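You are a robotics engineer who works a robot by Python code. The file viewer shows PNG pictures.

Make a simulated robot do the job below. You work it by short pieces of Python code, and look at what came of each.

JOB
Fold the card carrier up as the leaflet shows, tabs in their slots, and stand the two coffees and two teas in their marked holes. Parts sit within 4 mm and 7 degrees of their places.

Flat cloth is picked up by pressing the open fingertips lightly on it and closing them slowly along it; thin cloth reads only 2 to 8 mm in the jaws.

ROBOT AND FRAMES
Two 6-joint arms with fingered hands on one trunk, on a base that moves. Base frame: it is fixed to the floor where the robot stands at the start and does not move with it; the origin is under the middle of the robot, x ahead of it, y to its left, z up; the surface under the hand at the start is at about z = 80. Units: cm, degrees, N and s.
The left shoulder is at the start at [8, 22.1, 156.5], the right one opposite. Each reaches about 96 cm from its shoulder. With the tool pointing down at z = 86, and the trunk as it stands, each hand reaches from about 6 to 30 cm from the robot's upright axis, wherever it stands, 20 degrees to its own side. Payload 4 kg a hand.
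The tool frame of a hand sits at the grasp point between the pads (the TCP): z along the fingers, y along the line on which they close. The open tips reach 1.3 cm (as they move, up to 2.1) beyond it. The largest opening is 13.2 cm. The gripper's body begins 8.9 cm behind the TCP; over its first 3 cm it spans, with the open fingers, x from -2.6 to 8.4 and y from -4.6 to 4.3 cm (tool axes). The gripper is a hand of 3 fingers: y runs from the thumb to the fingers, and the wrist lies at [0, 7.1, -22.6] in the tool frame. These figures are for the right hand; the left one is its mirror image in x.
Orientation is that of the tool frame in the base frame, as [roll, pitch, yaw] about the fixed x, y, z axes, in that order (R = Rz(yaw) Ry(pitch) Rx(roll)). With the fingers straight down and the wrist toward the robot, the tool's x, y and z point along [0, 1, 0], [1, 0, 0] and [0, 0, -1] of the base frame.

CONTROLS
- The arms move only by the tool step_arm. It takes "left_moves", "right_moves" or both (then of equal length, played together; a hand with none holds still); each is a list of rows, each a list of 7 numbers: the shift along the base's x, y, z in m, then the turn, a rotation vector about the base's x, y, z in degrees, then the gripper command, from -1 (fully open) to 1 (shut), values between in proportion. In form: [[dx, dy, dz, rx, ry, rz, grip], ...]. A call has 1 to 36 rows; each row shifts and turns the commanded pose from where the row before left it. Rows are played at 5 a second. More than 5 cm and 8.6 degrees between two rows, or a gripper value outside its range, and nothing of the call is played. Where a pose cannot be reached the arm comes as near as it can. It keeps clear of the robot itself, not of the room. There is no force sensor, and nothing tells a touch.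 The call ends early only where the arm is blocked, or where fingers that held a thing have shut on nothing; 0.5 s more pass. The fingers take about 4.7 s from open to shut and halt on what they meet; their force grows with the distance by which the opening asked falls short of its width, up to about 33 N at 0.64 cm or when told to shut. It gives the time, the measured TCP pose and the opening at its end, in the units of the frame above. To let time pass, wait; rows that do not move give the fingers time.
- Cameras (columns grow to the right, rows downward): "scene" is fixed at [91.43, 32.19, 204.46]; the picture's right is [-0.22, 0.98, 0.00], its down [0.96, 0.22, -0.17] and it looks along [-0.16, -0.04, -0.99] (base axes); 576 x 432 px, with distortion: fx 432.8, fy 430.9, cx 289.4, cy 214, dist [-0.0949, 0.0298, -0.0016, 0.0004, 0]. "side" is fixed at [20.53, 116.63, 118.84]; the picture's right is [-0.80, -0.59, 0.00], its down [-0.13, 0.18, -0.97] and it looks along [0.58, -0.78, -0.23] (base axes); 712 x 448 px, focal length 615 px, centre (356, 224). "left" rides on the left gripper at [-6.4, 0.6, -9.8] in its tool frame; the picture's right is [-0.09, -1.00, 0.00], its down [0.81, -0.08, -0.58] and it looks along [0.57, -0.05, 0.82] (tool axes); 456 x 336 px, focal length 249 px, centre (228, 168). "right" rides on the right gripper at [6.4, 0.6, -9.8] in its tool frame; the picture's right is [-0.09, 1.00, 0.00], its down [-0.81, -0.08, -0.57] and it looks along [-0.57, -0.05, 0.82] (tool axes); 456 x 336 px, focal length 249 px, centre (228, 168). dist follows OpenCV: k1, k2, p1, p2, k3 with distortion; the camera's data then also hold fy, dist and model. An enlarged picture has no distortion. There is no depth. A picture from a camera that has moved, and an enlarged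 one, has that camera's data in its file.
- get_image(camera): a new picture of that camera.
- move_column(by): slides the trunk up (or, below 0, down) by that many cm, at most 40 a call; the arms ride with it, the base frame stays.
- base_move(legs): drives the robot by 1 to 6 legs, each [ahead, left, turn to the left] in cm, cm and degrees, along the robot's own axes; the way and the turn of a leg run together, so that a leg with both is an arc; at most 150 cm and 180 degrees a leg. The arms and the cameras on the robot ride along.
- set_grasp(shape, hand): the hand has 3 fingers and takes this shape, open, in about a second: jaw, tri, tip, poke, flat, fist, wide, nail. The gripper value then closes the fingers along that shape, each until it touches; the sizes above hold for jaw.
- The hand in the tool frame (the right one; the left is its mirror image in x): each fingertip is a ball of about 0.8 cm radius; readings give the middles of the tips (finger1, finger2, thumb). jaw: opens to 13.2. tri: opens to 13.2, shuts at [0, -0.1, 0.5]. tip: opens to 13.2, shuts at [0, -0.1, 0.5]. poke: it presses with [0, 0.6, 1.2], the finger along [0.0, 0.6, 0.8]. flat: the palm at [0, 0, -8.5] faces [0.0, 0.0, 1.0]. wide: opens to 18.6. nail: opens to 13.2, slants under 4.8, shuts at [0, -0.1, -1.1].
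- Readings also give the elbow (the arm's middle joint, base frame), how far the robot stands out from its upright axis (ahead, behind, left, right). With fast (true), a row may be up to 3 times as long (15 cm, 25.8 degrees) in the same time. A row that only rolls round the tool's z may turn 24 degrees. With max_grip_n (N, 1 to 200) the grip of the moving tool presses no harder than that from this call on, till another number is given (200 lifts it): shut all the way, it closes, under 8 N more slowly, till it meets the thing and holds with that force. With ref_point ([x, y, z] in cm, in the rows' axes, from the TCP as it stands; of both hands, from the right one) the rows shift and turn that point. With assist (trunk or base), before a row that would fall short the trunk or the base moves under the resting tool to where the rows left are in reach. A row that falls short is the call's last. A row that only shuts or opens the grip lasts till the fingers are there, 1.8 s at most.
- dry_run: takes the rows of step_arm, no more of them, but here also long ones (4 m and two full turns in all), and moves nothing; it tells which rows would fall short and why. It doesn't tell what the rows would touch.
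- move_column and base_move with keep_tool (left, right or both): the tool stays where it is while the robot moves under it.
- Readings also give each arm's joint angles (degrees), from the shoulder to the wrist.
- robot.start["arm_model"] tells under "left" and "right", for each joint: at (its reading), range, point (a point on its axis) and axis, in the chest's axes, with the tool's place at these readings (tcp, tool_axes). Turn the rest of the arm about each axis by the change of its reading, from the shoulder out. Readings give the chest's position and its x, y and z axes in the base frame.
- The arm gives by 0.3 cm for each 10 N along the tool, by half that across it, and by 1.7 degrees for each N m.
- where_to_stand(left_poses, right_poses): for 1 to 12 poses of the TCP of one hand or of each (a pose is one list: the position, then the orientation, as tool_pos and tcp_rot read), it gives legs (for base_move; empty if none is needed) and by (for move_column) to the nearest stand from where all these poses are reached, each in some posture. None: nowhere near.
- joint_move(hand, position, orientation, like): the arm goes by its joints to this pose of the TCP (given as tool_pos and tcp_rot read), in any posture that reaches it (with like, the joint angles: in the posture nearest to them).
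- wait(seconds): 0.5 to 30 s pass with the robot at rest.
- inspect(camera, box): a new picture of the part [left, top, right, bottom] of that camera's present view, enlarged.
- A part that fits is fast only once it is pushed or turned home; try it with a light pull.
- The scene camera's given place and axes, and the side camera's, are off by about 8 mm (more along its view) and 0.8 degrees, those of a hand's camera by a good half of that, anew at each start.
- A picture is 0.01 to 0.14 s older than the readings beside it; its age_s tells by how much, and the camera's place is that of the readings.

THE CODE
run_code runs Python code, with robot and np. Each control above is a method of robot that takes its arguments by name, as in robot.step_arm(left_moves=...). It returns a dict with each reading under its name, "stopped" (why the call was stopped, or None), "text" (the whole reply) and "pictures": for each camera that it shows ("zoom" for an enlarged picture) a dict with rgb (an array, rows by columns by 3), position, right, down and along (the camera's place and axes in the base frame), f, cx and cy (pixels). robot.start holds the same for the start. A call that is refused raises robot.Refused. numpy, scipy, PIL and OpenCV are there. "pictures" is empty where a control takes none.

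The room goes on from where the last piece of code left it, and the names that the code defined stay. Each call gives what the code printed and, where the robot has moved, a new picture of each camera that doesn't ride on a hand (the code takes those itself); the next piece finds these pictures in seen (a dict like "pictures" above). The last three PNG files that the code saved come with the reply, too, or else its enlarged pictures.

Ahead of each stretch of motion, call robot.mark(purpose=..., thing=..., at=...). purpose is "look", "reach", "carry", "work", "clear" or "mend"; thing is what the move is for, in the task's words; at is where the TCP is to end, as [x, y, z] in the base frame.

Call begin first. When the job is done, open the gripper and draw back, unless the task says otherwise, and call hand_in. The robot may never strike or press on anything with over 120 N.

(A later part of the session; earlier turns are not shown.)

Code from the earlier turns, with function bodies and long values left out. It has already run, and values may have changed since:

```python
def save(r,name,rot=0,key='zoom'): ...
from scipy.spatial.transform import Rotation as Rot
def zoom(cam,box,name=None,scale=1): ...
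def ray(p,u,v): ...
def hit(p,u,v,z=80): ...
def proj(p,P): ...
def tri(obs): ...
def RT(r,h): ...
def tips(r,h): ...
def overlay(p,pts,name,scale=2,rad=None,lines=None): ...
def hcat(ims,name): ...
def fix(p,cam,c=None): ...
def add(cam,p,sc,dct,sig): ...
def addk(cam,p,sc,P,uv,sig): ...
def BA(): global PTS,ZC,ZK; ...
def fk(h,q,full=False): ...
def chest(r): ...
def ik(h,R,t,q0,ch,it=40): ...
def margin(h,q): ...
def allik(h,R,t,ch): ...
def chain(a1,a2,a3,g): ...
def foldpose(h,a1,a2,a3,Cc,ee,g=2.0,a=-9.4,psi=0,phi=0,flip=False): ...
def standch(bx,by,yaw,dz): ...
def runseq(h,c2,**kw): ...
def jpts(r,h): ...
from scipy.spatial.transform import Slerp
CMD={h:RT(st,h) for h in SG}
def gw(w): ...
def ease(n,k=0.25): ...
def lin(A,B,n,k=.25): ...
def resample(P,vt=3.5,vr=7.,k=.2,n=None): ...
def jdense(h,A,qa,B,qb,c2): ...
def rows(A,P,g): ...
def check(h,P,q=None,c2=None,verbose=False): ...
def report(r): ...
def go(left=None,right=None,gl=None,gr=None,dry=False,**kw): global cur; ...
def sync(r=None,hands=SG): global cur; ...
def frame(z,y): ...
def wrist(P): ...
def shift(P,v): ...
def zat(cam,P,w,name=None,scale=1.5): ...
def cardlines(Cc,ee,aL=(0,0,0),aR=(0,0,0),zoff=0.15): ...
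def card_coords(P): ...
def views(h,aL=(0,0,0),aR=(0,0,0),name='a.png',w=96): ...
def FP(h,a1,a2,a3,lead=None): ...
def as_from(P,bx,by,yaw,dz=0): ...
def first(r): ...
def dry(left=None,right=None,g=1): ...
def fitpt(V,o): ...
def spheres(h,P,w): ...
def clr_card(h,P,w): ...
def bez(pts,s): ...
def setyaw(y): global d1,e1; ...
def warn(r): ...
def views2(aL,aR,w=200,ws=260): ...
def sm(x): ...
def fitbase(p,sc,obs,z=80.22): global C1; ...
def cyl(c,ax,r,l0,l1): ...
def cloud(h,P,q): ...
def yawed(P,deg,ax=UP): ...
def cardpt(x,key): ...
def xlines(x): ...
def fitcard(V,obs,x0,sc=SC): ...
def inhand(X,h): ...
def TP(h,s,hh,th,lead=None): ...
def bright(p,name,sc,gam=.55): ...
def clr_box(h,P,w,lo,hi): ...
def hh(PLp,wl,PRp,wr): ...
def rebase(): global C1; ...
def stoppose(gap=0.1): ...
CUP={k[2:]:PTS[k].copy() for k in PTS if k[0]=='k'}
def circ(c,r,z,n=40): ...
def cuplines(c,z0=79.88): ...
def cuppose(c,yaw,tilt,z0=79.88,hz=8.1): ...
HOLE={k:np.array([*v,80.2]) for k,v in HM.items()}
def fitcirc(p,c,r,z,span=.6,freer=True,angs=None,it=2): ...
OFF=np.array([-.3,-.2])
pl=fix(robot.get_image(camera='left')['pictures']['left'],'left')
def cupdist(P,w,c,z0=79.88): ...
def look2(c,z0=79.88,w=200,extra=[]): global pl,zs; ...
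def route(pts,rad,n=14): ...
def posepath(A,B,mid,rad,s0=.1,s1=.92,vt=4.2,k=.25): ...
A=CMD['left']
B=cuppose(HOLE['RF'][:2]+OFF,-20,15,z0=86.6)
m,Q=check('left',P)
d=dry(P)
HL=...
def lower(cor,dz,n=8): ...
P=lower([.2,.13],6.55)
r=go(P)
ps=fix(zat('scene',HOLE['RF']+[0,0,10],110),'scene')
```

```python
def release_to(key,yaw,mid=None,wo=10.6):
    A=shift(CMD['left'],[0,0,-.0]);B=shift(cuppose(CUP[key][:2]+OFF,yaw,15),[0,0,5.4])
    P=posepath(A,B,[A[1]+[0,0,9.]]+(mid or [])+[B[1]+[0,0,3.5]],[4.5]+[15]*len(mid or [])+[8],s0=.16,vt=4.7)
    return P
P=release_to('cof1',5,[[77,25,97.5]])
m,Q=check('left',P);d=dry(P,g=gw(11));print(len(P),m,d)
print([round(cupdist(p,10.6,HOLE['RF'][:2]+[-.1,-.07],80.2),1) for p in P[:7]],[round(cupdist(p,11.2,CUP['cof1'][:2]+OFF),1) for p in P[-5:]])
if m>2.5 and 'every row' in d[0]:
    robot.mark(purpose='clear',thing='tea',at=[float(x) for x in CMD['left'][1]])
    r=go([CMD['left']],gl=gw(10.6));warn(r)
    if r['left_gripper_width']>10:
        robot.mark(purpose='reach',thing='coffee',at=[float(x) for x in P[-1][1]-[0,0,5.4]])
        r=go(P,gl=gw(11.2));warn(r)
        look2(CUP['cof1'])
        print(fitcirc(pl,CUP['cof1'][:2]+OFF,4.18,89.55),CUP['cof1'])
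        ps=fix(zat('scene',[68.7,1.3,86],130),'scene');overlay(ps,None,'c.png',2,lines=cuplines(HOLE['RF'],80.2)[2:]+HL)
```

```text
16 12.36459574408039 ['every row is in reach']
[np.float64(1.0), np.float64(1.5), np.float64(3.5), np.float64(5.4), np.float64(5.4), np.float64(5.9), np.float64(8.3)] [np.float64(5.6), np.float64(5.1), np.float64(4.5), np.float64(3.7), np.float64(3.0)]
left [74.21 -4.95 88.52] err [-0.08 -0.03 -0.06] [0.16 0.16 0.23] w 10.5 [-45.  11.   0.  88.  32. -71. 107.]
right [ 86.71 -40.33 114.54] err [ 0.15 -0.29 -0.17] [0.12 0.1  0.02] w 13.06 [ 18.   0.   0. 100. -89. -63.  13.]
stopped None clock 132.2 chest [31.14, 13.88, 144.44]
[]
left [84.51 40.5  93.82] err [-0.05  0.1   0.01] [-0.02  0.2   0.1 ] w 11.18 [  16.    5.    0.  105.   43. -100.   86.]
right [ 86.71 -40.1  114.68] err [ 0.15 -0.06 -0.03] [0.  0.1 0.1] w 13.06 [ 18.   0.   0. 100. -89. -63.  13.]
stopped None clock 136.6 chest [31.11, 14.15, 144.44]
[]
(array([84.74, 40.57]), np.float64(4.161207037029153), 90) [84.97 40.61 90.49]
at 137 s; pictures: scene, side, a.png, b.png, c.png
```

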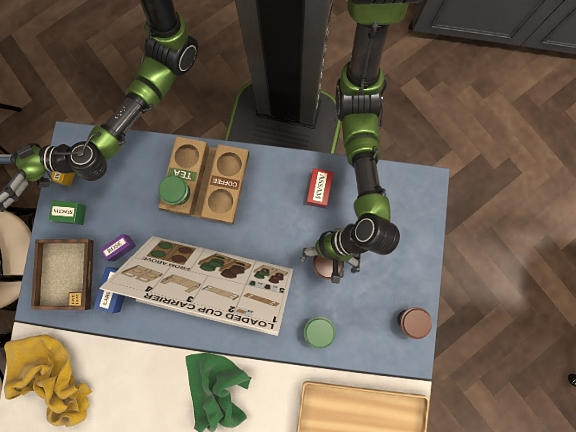

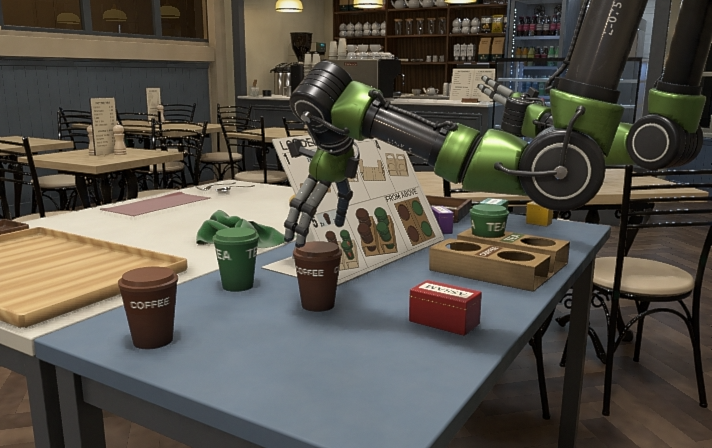

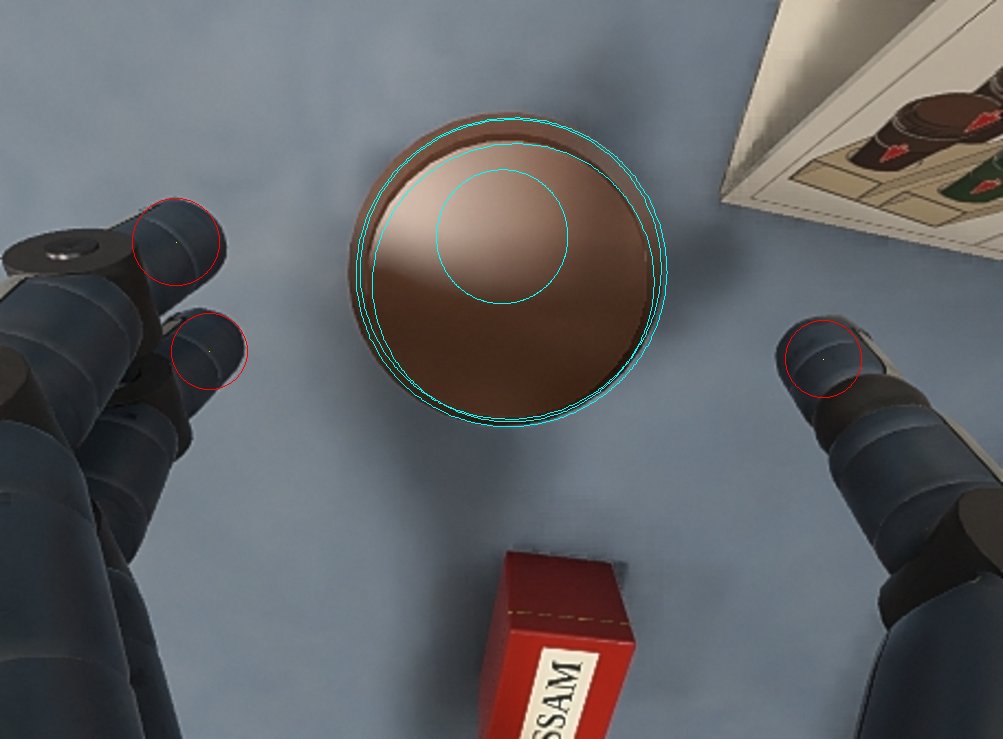

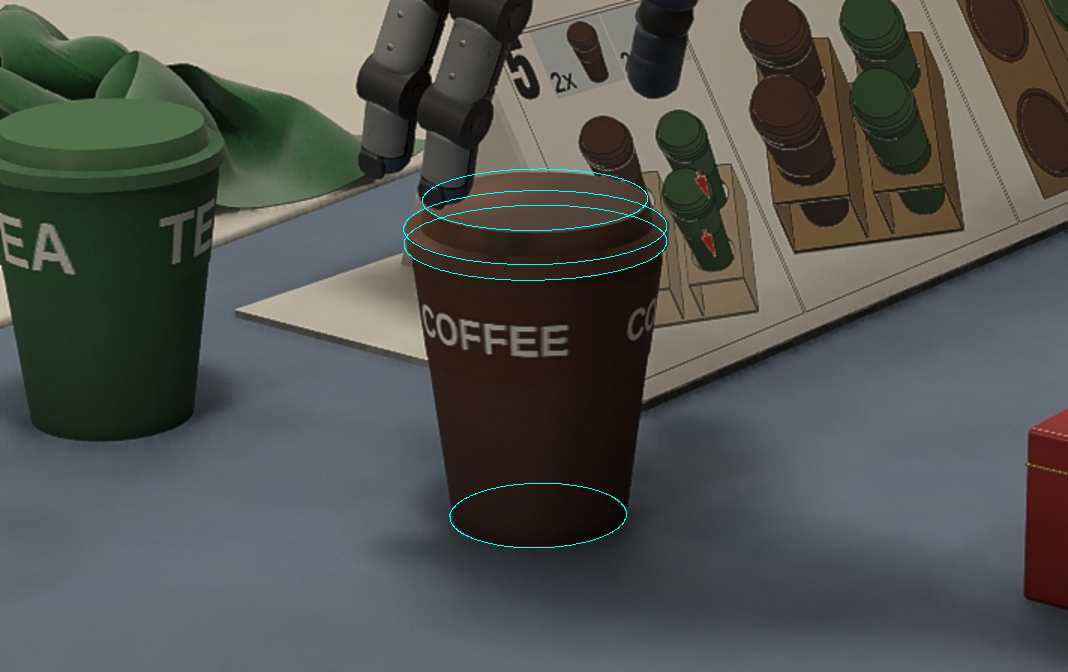

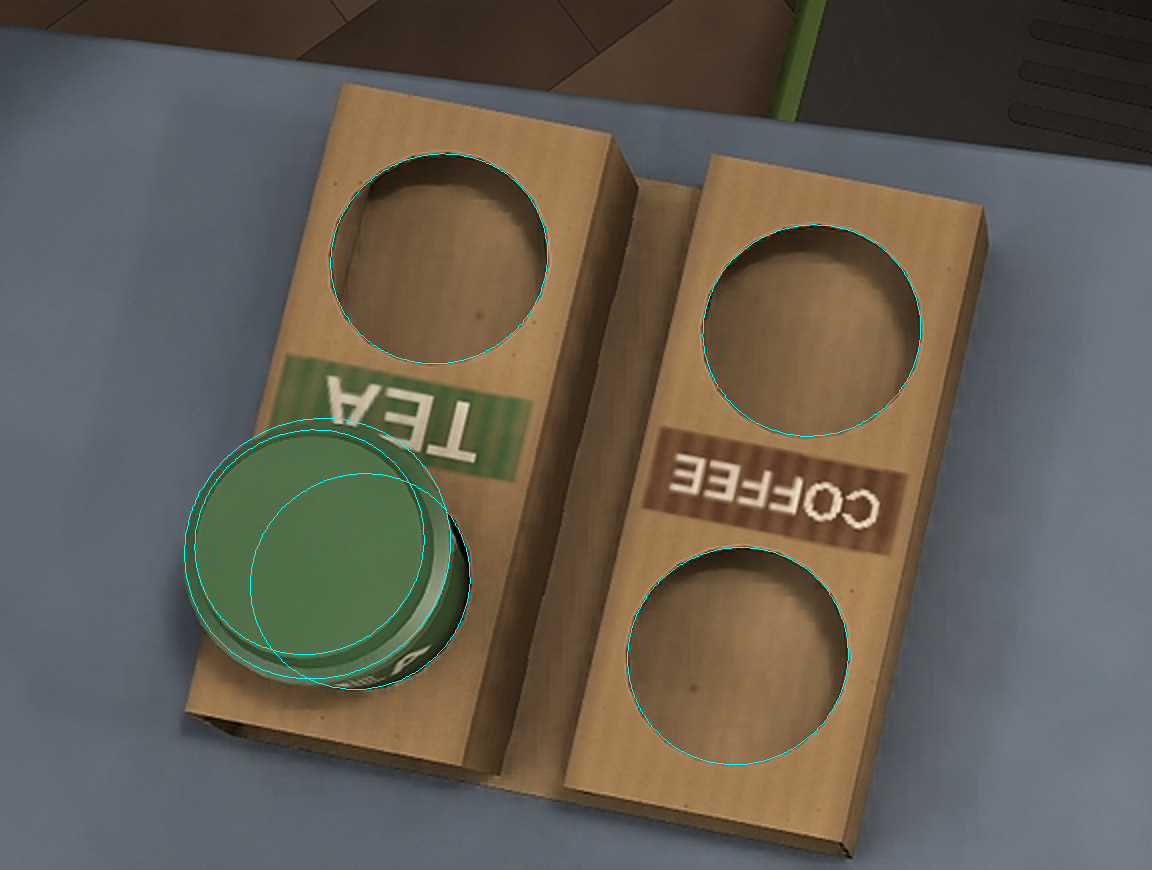

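```python
def grasp(c,yaw,thing):
    global pl
    G=cuppose(c,yaw,15);G=shift(G,[0,-.05,-.1])
    robot.mark(purpose='reach',thing=thing,at=[float(x) for x in G[1]])
    r=go(lin(CMD['left'],G,4,.3),gl=[gw(11.2),gw(11.2),gw(10.8),gw(10.4)]);warn(r)
    pl=fix(robot.get_image(camera='left')['pictures']['left'],'left')
    c2,rr,n=fitcirc(pl,c,4.2,89.55,span=.4);print('fit',c2,rr,n)
    if n>55 and np.linalg.norm(c2-c)<.45:
        r=go([G],gl=1,max_grip_n=12);warn(r);print(r['left_fingertips']);return True
    return False
ok=grasp(np.array([84.74,40.57]),5,'coffee');print(ok)
look2(CUP['cof1'])
OFFH=np.array([-.15,-.08])
A=CMD['left'];B=cuppose(HOLE['LF'][:2]+OFFH,-20,15,z0=86.5)
P=posepath(A,B,[A[1]+[0,0,8.],[77,26,97.],B[1]+[0,0,1.8]],[7,16,8])
m,Q=check('left',P);d=dry(P);print(len(P),m,d);print(np.array([p[1] for p in P]).round(1))
```

```text
left [84.67 40.69 88.27] err [ 0.05  0.18 -0.04] [-0.02  0.2   0.2 ] w 10.35 [ 16.   4.   0.  97.  42. -94.  80.]
right [ 86.7  -40.1  114.68] err [ 0.14 -0.06 -0.03] [0.  0.1 0.1] w 13.06 [ 18.   0.   0. 100. -89. -63.  13.]
stopped None clock 138.1 chest [31.11, 14.15, 144.44]
[]
fit [84.59 40.48] 4.278361867989132 89
left [84.68 40.68 88.24] err [ 0.06  0.17 -0.07] [-0.02  0.2   0.2 ] w 6.96 [ 16.   4.   0.  97.  42. -94.  80.]
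right [ 86.71 -40.1  114.67] err [ 0.15 -0.06 -0.04] [0.  0.1 0.1] w 13.06 [ 18.   0.   0. 100. -89. -63.  13.]
stopped None clock 140.2 chest [31.12, 14.14, 144.43]
[]
[[-1.17, 4.13, 0.53], [1.14, 4.15, 0.53], [0.02, -4.47, 0.51]]
True
14 12.672706863507756 ['every row is in reach']
[[84.6 40.5 89.3]
 [84.6 40.4 91.4]
 [84.  39.3 94.2]
 [82.6 36.7 96.2]
 [81.  33.6 96.6]
 [79.4 30.4 96.8]
 [78.1 27.  96.9]
 [77.  23.6 96.9]
 [76.1 20.2 96.9]
 [75.4 16.6 96.9]
 [74.8 13.1 96.8]
 [74.3 10.1 96.5]
 [74.   8.2 95.9]
 [73.9  7.6 95. ]]
at 140 s; pictures: scene, side, a.png, b.png
```

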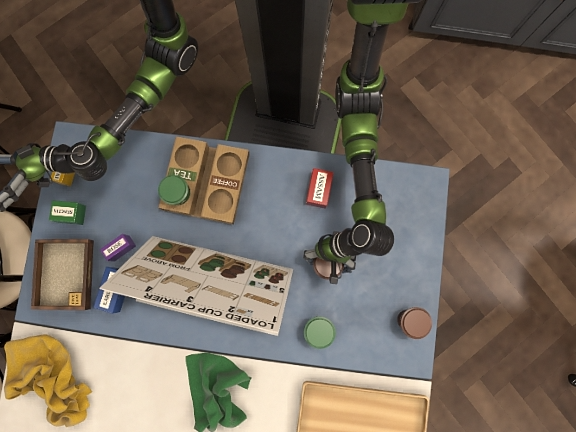

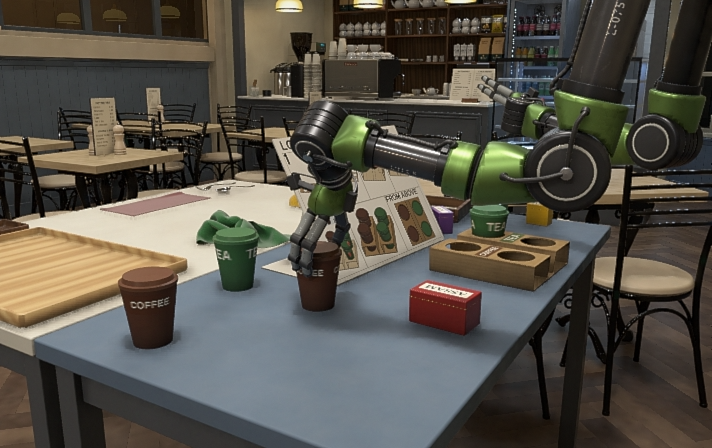

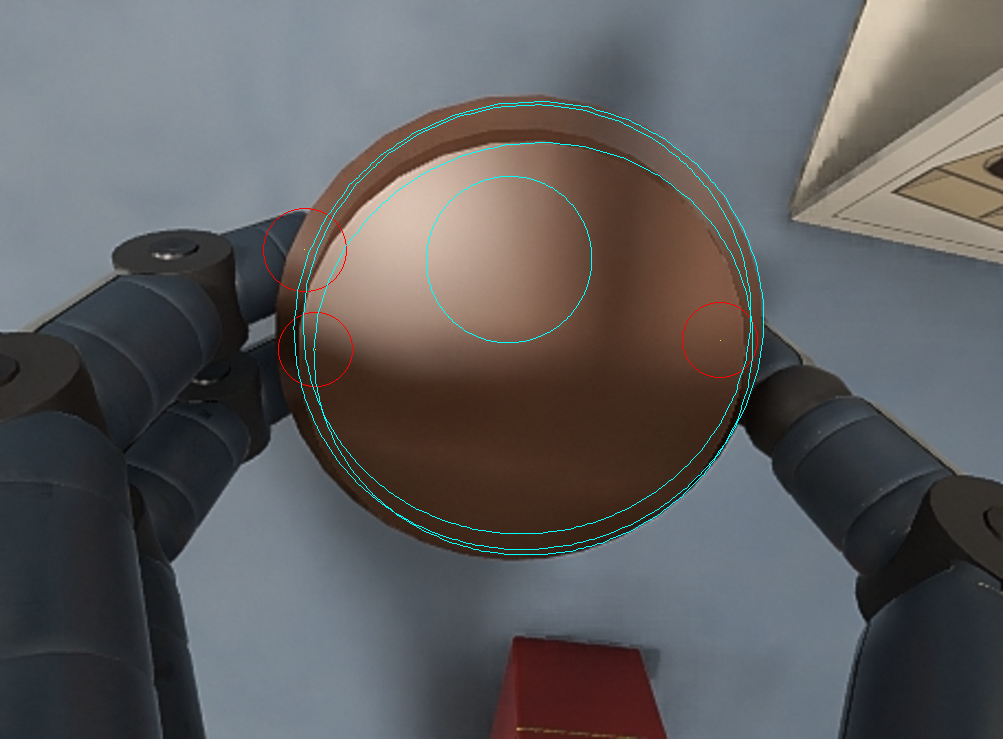

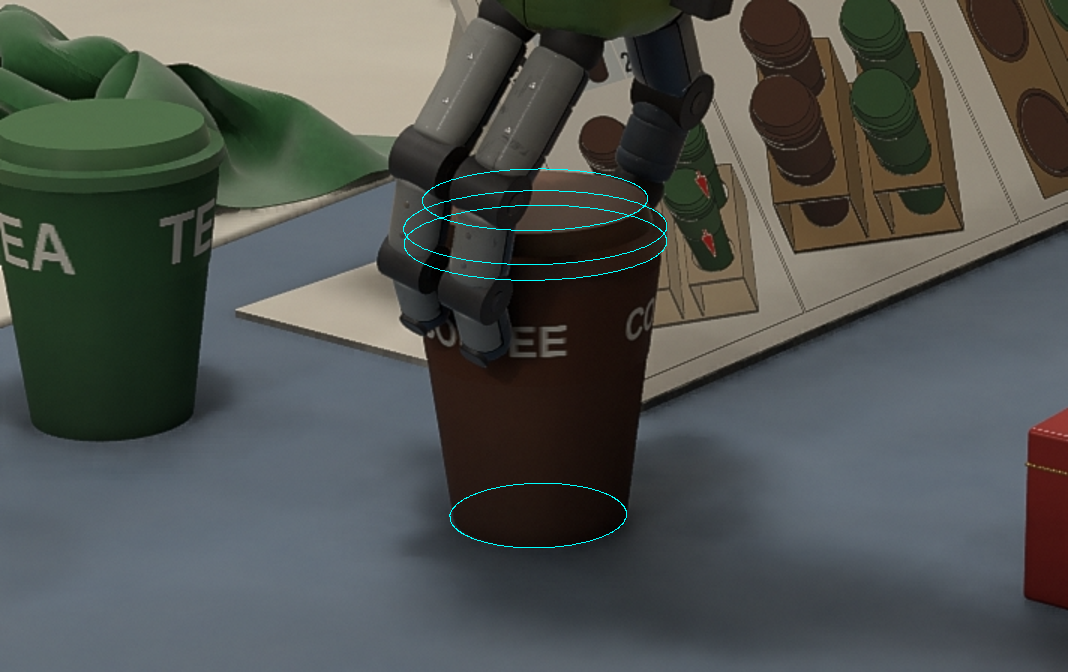

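```python
B=cuppose(HOLE['LF'][:2]+[-.1,-.05],-20,15,z0=86.5)
P=posepath(A,B,[A[1]+[0,0,8.],[77,26,97.],B[1]+[0,0,1.8]],[7,16,8],vt=3.8,k=.3)
robot.mark(purpose='carry',thing='coffee',at=[float(x) for x in B[1]-[0,0,6.55]])
r=go(P);warn(r);print(r['left_fingertips'])
def look3(k,z0):
    global ps
    look2(HOLE[k],z0,140,HL)
    ps=fix(zat('scene',HOLE[k]+[0,0,10],110),'scene');overlay(ps,None,'c.png',2,lines=cuplines(HOLE[k],z0)+HL)
look3('LF',86.75)
```

```text
left [73.93  7.79 94.89] err [-0.03  0.12 -0.14] [ 0.18 -0.07  0.25] w 6.93 [-32.   1.   0. 112.  36. -89. 104.]
right [ 86.72 -40.11 114.75] err [ 0.16 -0.07  0.04] [ 0.12  0.3  -0.08] w 13.06 [ 18.   0.   0. 100. -89. -63.  13.]
stopped None clock 144.1 chest [31.11, 13.91, 144.32]
[]
[[-1.17, 4.13, 0.53], [1.14, 4.15, 0.53], [0.02, -4.47, 0.51]]
at 144 s; pictures: scene, side, a.png, b.png, c.png
```

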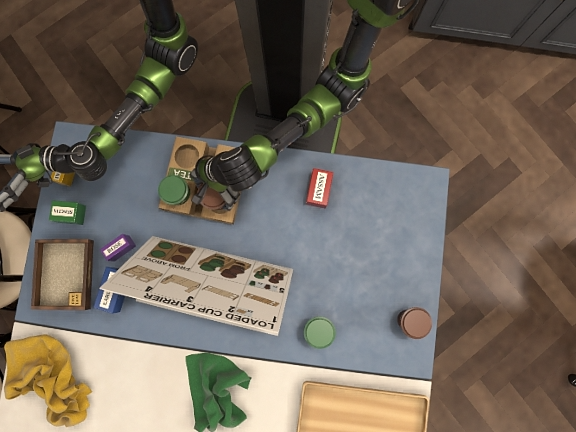

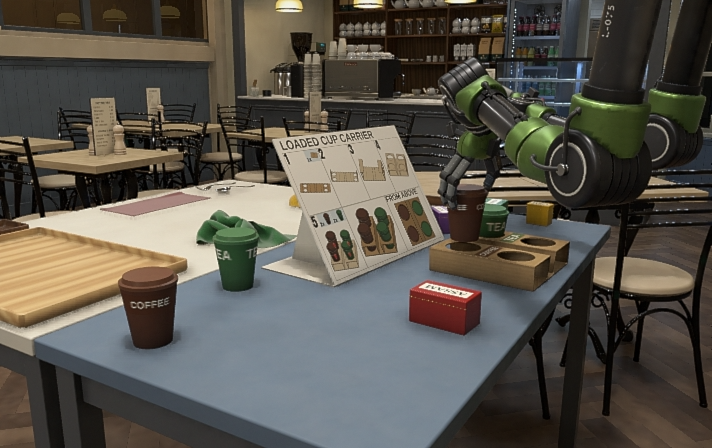

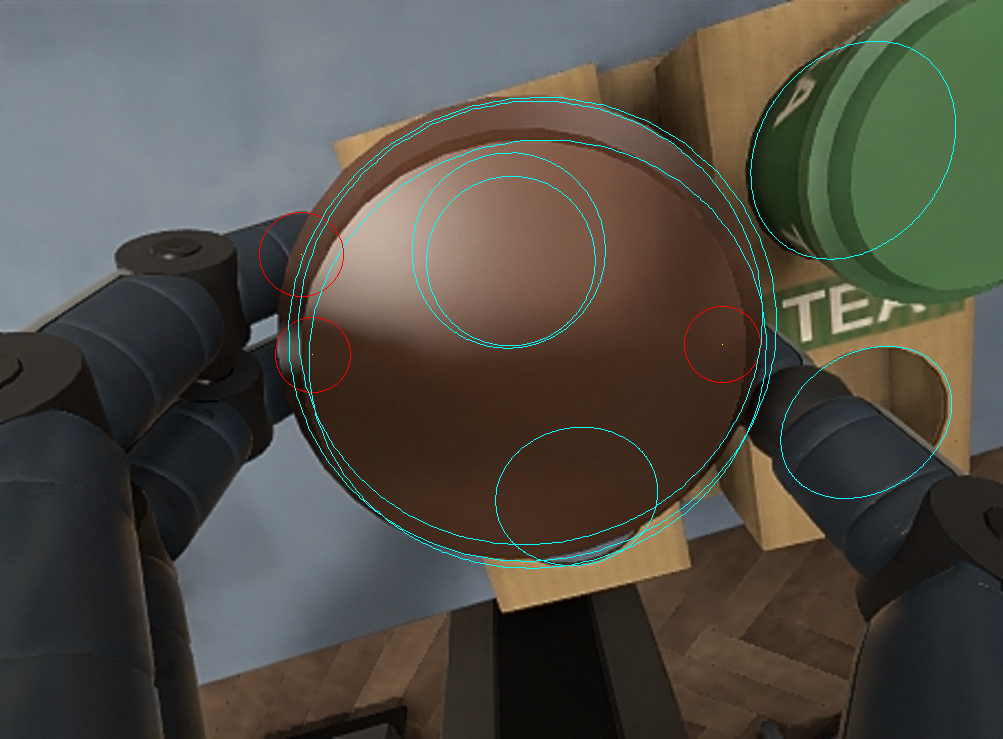

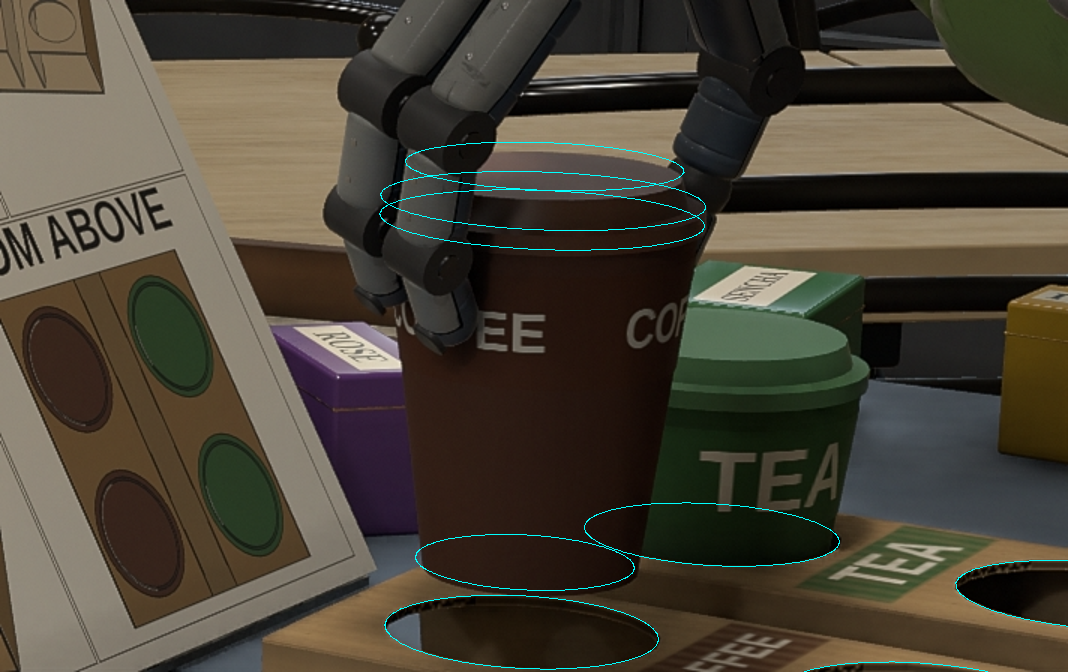

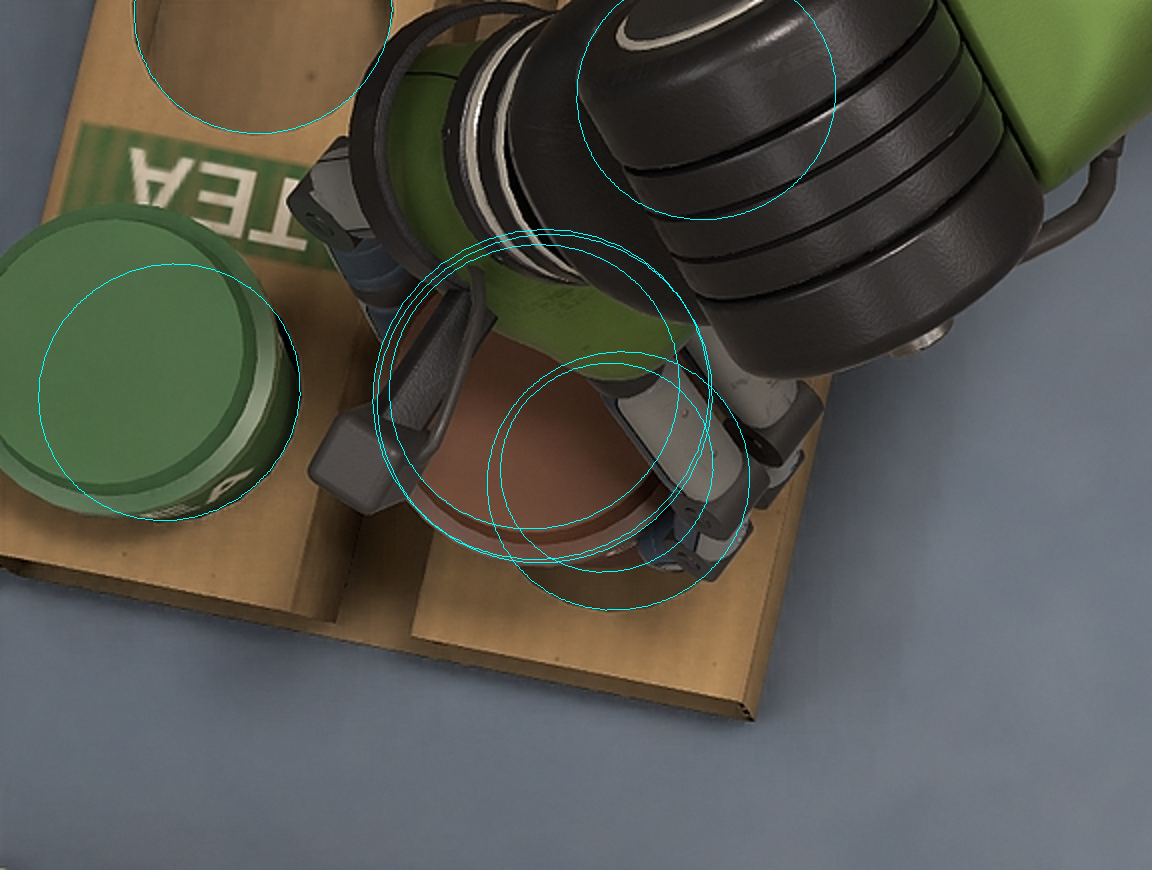

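```python
P=lower([.05,-.08],6.45)
robot.mark(purpose='carry',thing='coffee',at=[float(x) for x in P[-1][1]])
r=go(P);warn(r);print(r['left_fingertips'])
look3('LF',80.2)
# leaflet surface samples for clearance
pw=fix(robot.get_image(camera='scene')['pictures']['scene'],'scene')
LB=[hit(pw,381/2.5,590/2.5,80),hit(pw,733/2.5,669/2.5,80)];LT=[hit(pw,249/2.5,721/2.5,107),hit(pw,695/2.5,837/2.5,107)];print(LB,LT)
LEAF=np.array([(LB[0]*(1-a)+LB[1]*a)*(1-b)+(LT[0]*(1-a)+LT[1]*a)*b for a in np.linspace(0,1,45) for b in np.linspace(0,1,35)]+[[x,31.8,z] for x in np.linspace(95,107,12) for z in np.linspace(80,100,20)])
def leafdist(P,w):
    S,rad=spheres('left',P,w);return (np.linalg.norm(S[:,None]-LEAF,axis=2).min(1)-rad).min()
P=release_to('tea1',0,[[80,39,97.5]])
m,Q=check('left',P);d=dry(P,g=gw(11));print(len(P),m,d)
print([float(round(leafdist(p,11.2),1)) for p in P+[shift(P[-1],[0,0,-5.4])]])
```

```text
left [74.    7.7  88.56] err [-0.01  0.11 -0.02] [0.12 0.06 0.13] w 6.93 [-32.  -1.   0. 103.  36. -81.  98.]
right [ 86.73 -40.11 114.75] err [ 0.17 -0.07  0.04] [ 0.12  0.3  -0.08] w 13.06 [ 18.   0.   0. 100. -89. -63.  13.]
stopped None clock 146.0 chest [31.11, 13.9, 144.32]
[]
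[[-1.17, 4.13, 0.53], [1.14, 4.15, 0.53], [0.02, -4.47, 0.51]]
[array([ 87.97, -10.41,  80.  ]), array([87.66, 31.75, 80.  ])] [array([103.16,  -9.94, 107.  ]), array([103.73,  31.92, 107.  ])]
18 4.895406215587641 ['every row is in reach']
[12.8, 13.7, 15.1, 16.2, 15.8, 15.3, 14.7, 13.7, 13.4, 12.2, 11.4, 7.6, 3.9, 1.8, 2.3, 2.6, 2.8, 2.8, 2.8]
at 146 s; pictures: scene, side, a.png, b.png, c.png
```

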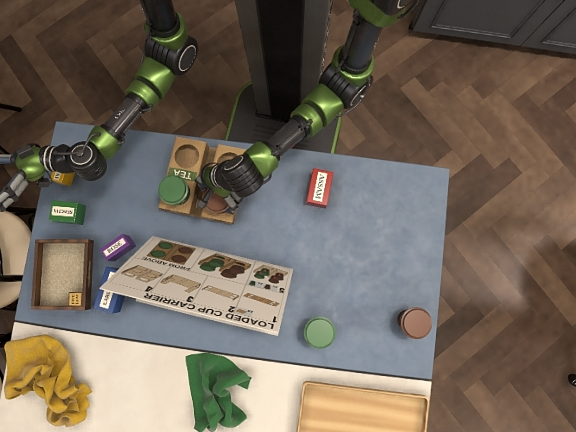

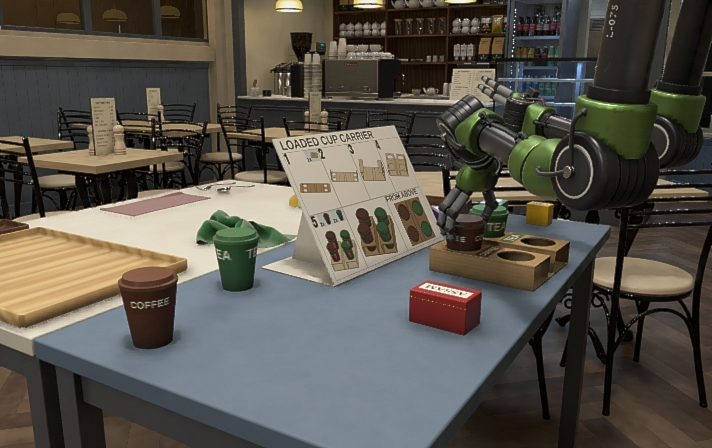

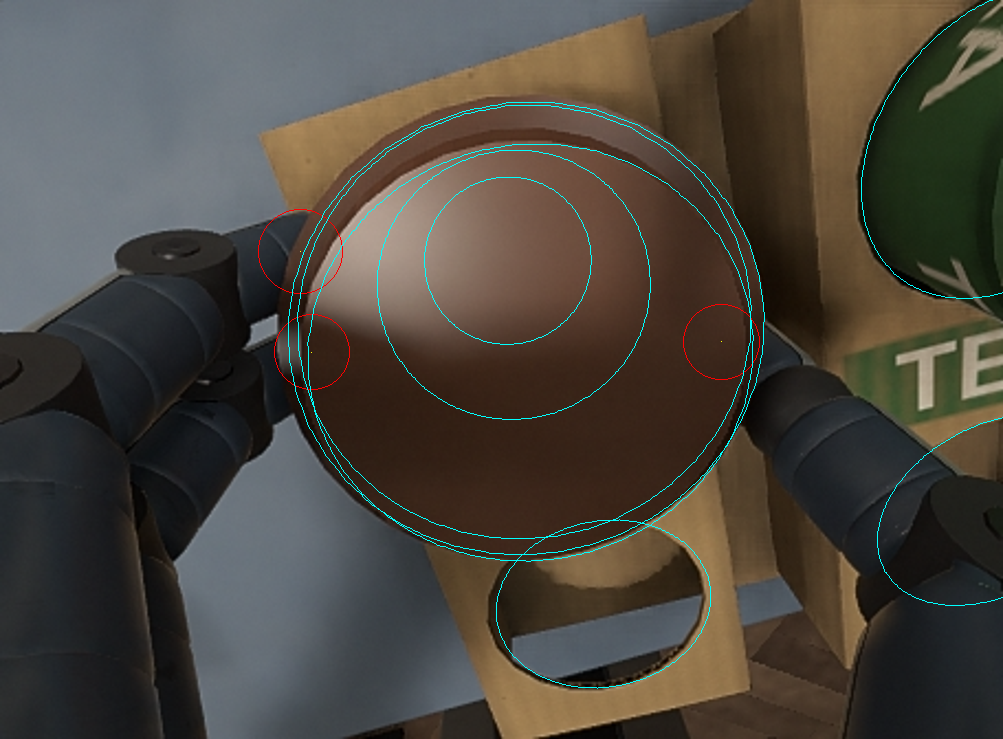

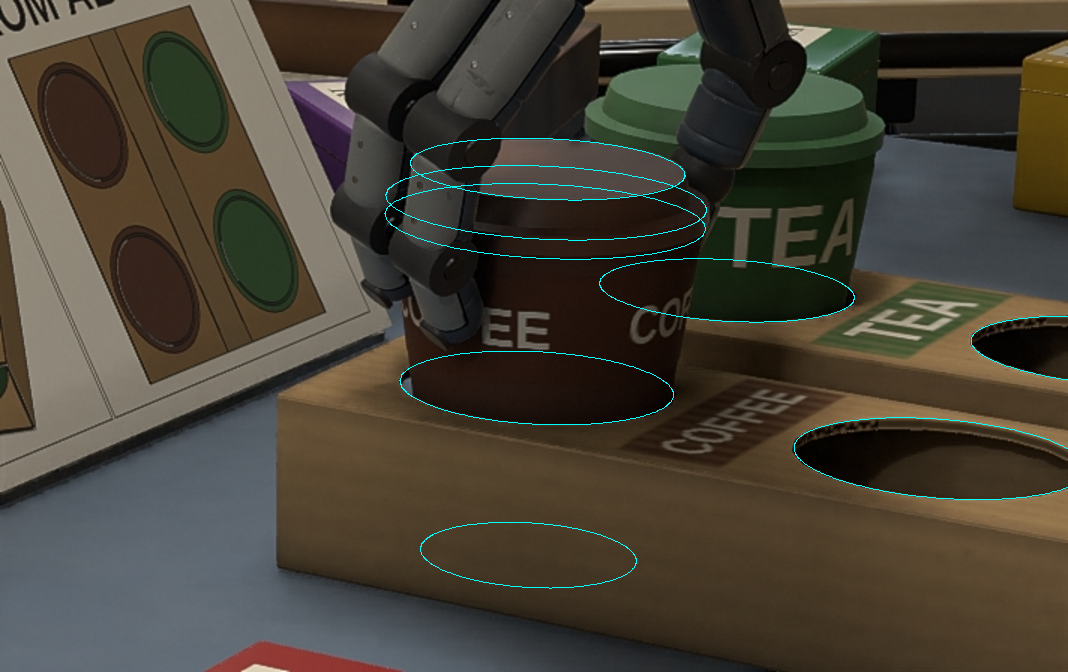

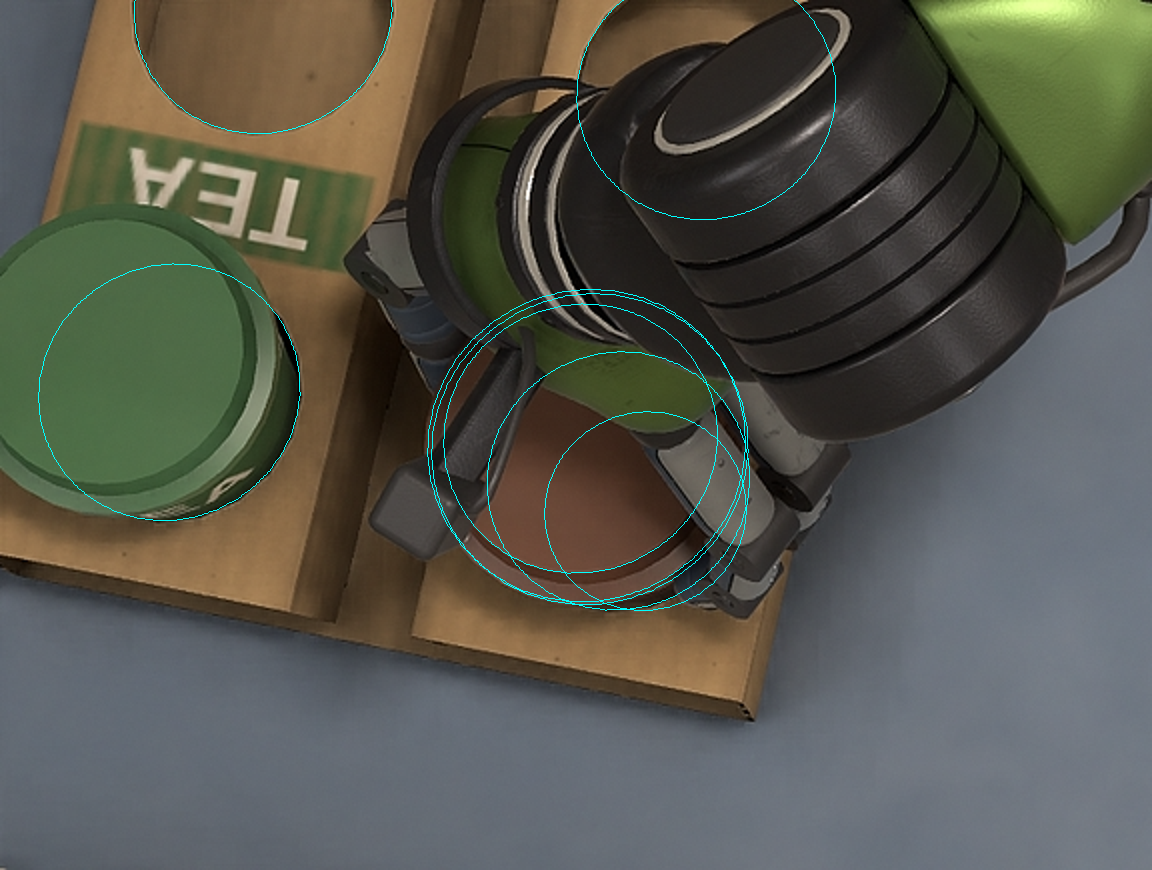

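```python
A=CMD['left'];B=shift(cuppose(CUP['tea1'][:2]+[-.25,-.08],0,15),[0,0,5.4])
P=posepath(A,B,[A[1]+[0,0,8.5],[81,45,97],B[1]+[0,0,2.]],[4.5,17,8],s0=.16,vt=4.7)
m,Q=check('left',P);d=dry(P,g=gw(11));print(len(P),m,d);ld=[float(round(leafdist(p,11.),1)) for p in P];print(ld)
print([round(cupdist(p,10.4,HOLE['LF'][:2]+[-.1,-.07],80.2),1) for p in P[:7]],[round(cupdist(p,11.,CUP['tea1'][:2]+OFF),1) for p in P[-5:]])
if m>2.5 and 'every row' in d[0] and min(ld)>2.5:
    robot.mark(purpose='clear',thing='coffee',at=[float(x) for x in CMD['left'][1]])
    r=go([CMD['left']],gl=gw(10.4));warn(r)
    if r['left_gripper_width']>9.9:
        robot.mark(purpose='reach',thing='tea',at=[float(x) for x in P[-1][1]-[0,0,5.4]])
        r=go(P,gl=[gw(10.4)]*3+[gw(11)]*(len(P)-3));warn(r)
        look2(CUP['tea1'])
        print(fitcirc(pl,CUP['tea1'][:2]+OFF,4.18,89.55),CUP['tea1'])
        ps=fix(zat('scene',[68.7,1.3,86],130),'scene');overlay(ps,None,'c.png',2,lines=cuplines(HOLE['RF'],80.2)[2:]+cuplines(HOLE['LF'],80.2)[2:]+HL)
```

```text
18 2.822606367866129 ['every row is in reach']
[12.8, 13.8, 15.2, 16.0, 15.5, 14.9, 14.3, 13.6, 13.3, 12.7, 12.5, 9.9, 6.9, 4.3, 3.7, 3.3, 3.1, 3.0]
[np.float64(1.0), np.float64(1.2), np.float64(3.0), np.float64(4.7), np.float64(4.9), np.float64(5.3), np.float64(7.6)] [np.float64(7.6), np.float64(5.5), np.float64(4.4), np.float64(3.7), np.float64(3.0)]
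left [73.9   7.72 88.6 ] err [-0.11  0.13  0.02] [0.12 0.06 0.13] w 10.4 [-32.  -1.   0. 103.  36. -81.  97.]
right [ 86.69 -40.12 114.76] err [ 0.13 -0.08  0.05] [ 0.12  0.3  -0.08] w 13.06 [ 18.   0.   0. 100. -89. -63.  13.]
stopped None clock 147.2 chest [31.08, 13.91, 144.33]
[]
left [102.73  42.2   93.57] err [ 0.16  0.09 -0.24] [ 0.  -0.1  0.1] w 11.11 [ 13.  35.   0.  60.  42. -91.  74.]
right [ 86.77 -40.15 114.72] err [ 0.21 -0.11  0.01] [0.04 0.1  0.01] w 13.06 [ 18.   0.   0. 101. -89. -63.  13.]
stopped None clock 151.5 chest [31.16, 14.09, 144.4]
[]
(array([102.68,  42.12]), np.float64(4.174518906546928), 90) [102.94  42.19  90.49]
at 151 s; pictures: scene, side, a.png, b.png, c.png
```

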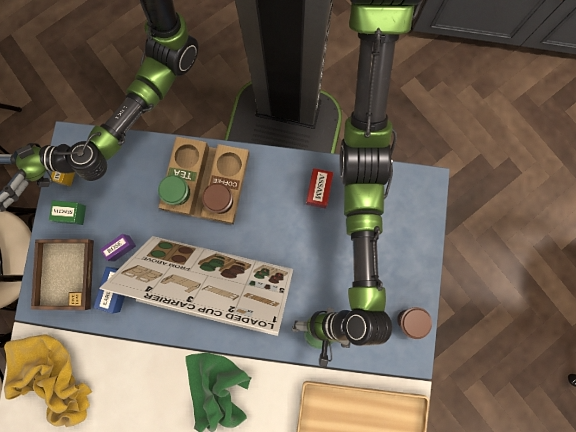

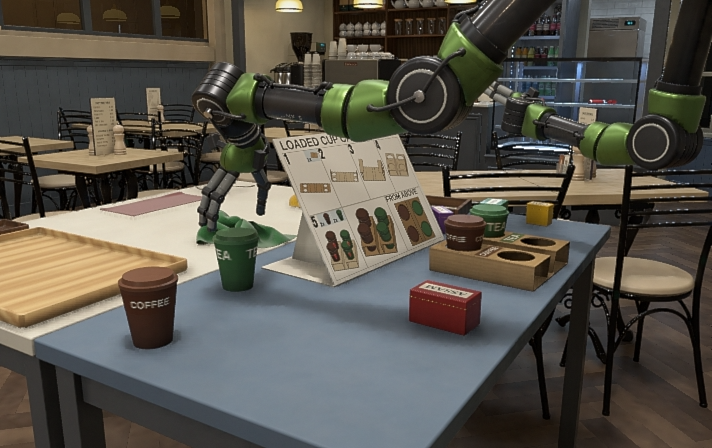

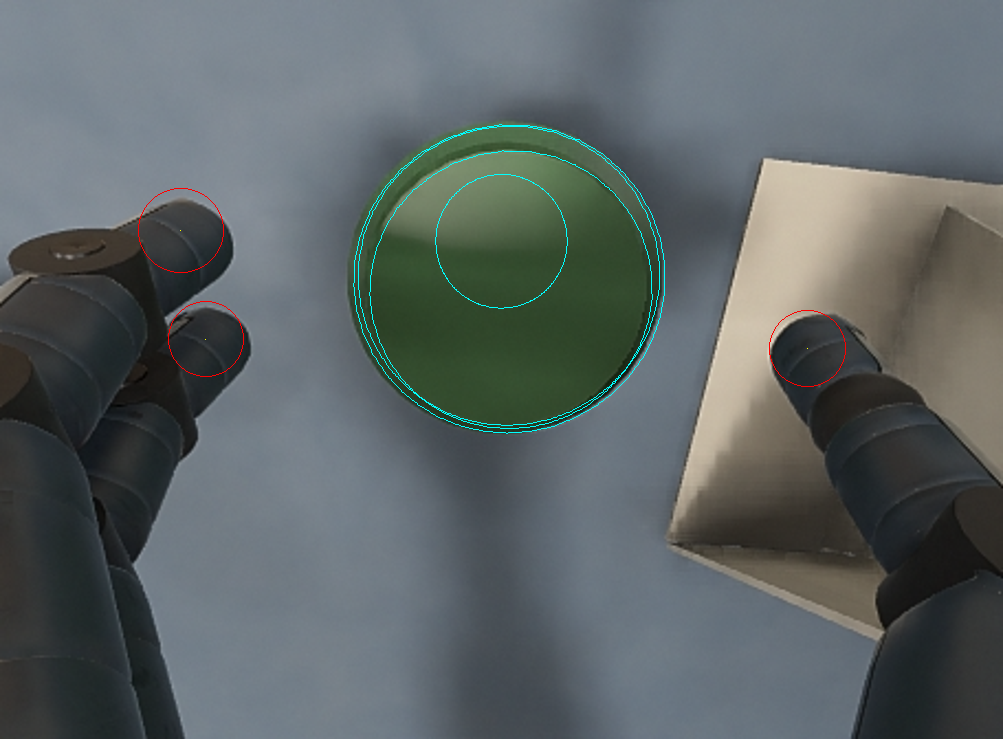

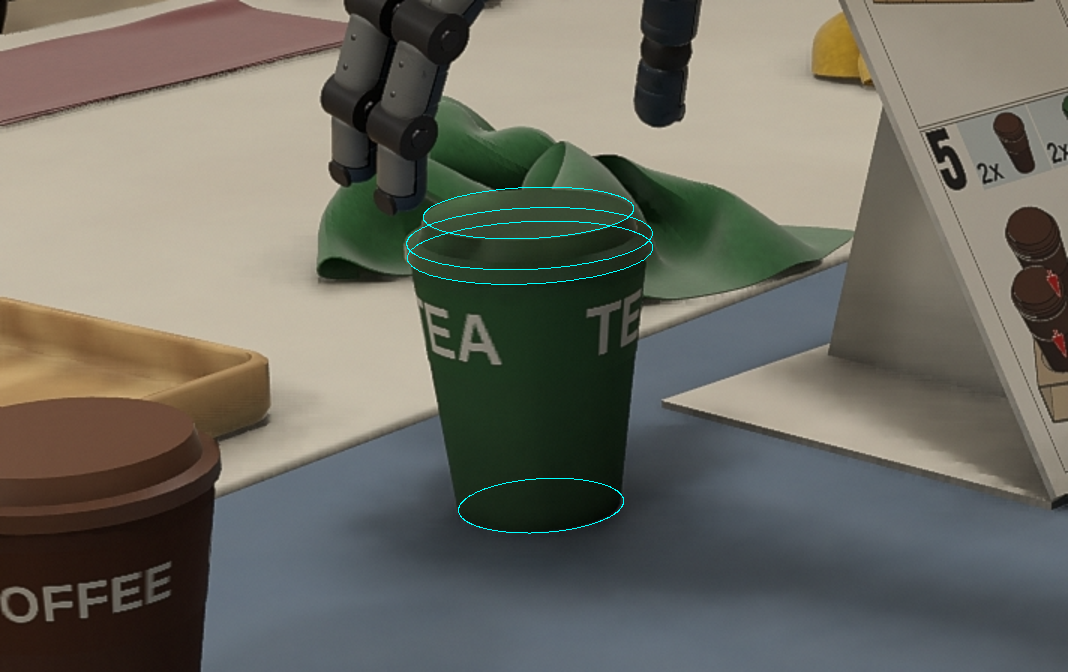

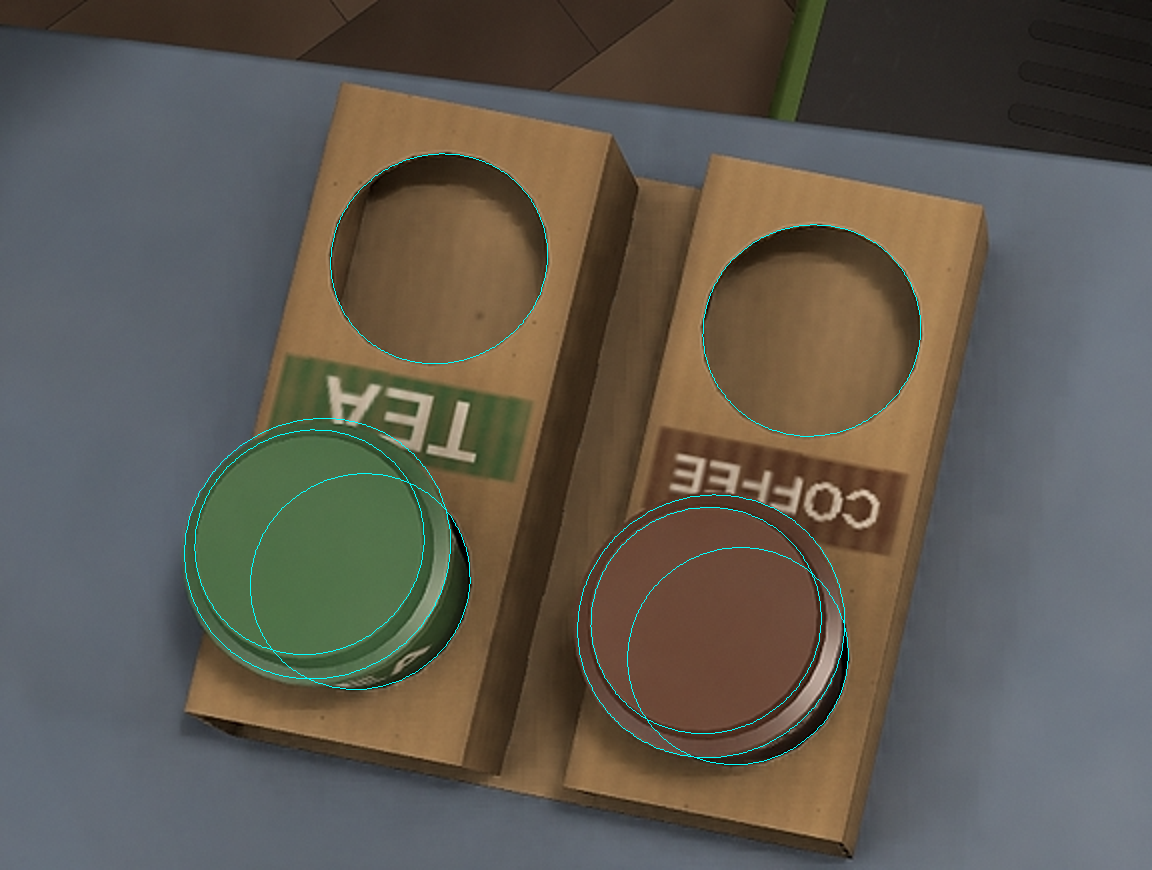

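```python
ok=grasp(np.array([102.62,42.1]),0,'tea');print(ok)
look2(CUP['tea1'])
A=CMD['left']
for yw in (-20,-30):
  B=cuppose(HOLE['RN'][:2]+[-.1,-.07],yw,15,z0=86.5)
  P=posepath(A,B,[A[1]+[0,0,4.5],[82,42.5,95],[62.5,18,96.8],B[1]+[0,0,1.6]],[4,10,12,7],vt=4.2,k=.25,s0=.25)
  m,Q=check('left',P);d=dry(P);print(yw,len(P),m,d,Q.min(0).round(),Q.max(0).round())
  print(dry(P[:]+[shift(B,[0,0,-3]),shift(B,[0,0,-6.5])]))
print(np.array([p[1] for p in P]).round(1));print([float(round(leafdist(p,7.),1)) for p in P])
```

```text
left [102.59  42.04  88.35] err [ 0.09 -0.01  0.04] [ 0.  -0.1  0.1] w 10.31 [ 13.  36.   0.  50.  42. -84.  68.]
right [ 86.8  -40.15 114.71] err [ 0.24 -0.11  0.  ] [0.04 0.1  0.01] w 13.06 [ 18.   0.   0. 101. -89. -63.  13.]
stopped None clock 152.8 chest [31.18, 14.08, 144.4]
[]
fit [102.49  42.12] 4.268171805735982 89
left [102.47  42.07  88.34] err [-0.03  0.02  0.03] [ 0.  -0.1  0.1] w 6.89 [ 13.  36.   0.  50.  42. -84.  68.]
right [ 86.81 -40.16 114.7 ] err [ 0.25 -0.12 -0.01] [0.04 0.1  0.01] w 13.06 [ 18.   0.   0. 101. -89. -63.  13.]
stopped None clock 154.8 chest [31.19, 14.07, 144.39]
[]
[[-1.16, 4.35, 0.5], [1.14, 4.43, 0.49], [-0.02, -4.33, 0.35]]
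True
-20 25 8.155448539097193 ['every row is in reach'] [ -56.  -19.    0.   50.   24. -107.   68.] [ 18.  37.   0. 134.  45. -77. 124.]
['every row is in reach']
-30 25 7.531583782338416 ['every row is in reach'] [ -54.  -18.    0.   50.   31. -107.   68.] [ 18.  37.   0. 133.  45. -83. 114.]
['every row is in reach']
[[102.5  42.1  88.9]
 [102.4  42.1  90.2]
 [101.6  42.1  91.8]
 [ 99.5  42.1  93.1]
 [ 96.4  42.2  93.5]
 [ 92.7  42.3  93.9]
 [ 88.8  42.1  94.3]
 [ 85.1  41.3  94.7]
 [ 81.5  39.8  95. ]
 [ 78.4  37.5  95.3]
 [ 75.8  34.7  95.6]
 [ 73.4  31.6  95.8]
 [ 70.9  28.6  96. ]
 [ 68.6  25.5  96.2]
 [ 66.6  22.2  96.4]
 [ 64.9  18.7  96.6]
 [ 63.8  15.   96.7]
 [ 63.1  11.2  96.7]
 [ 62.9   7.3  96.7]
 [ 63.    3.6  96.7]
 [ 63.1   0.5  96.7]
 [ 63.2  -2.   96.5]
 [ 63.2  -3.8  96.1]
 [ 63.3  -4.9  95.6]
 [ 63.3  -5.2  95. ]]
[3.7, 3.8, 3.8, 3.8, 3.9, 4.9, 7.5, 9.8, 12.3, 13.8, 15.3, 17.2, 19.8, 21.7, 23.4, 24.7, 25.6, 26.1, 26.2, 26.1, 25.9, 25.8, 25.6, 25.3, 25.0]
at 155 s; pictures: scene, side, a.png, b.png
```

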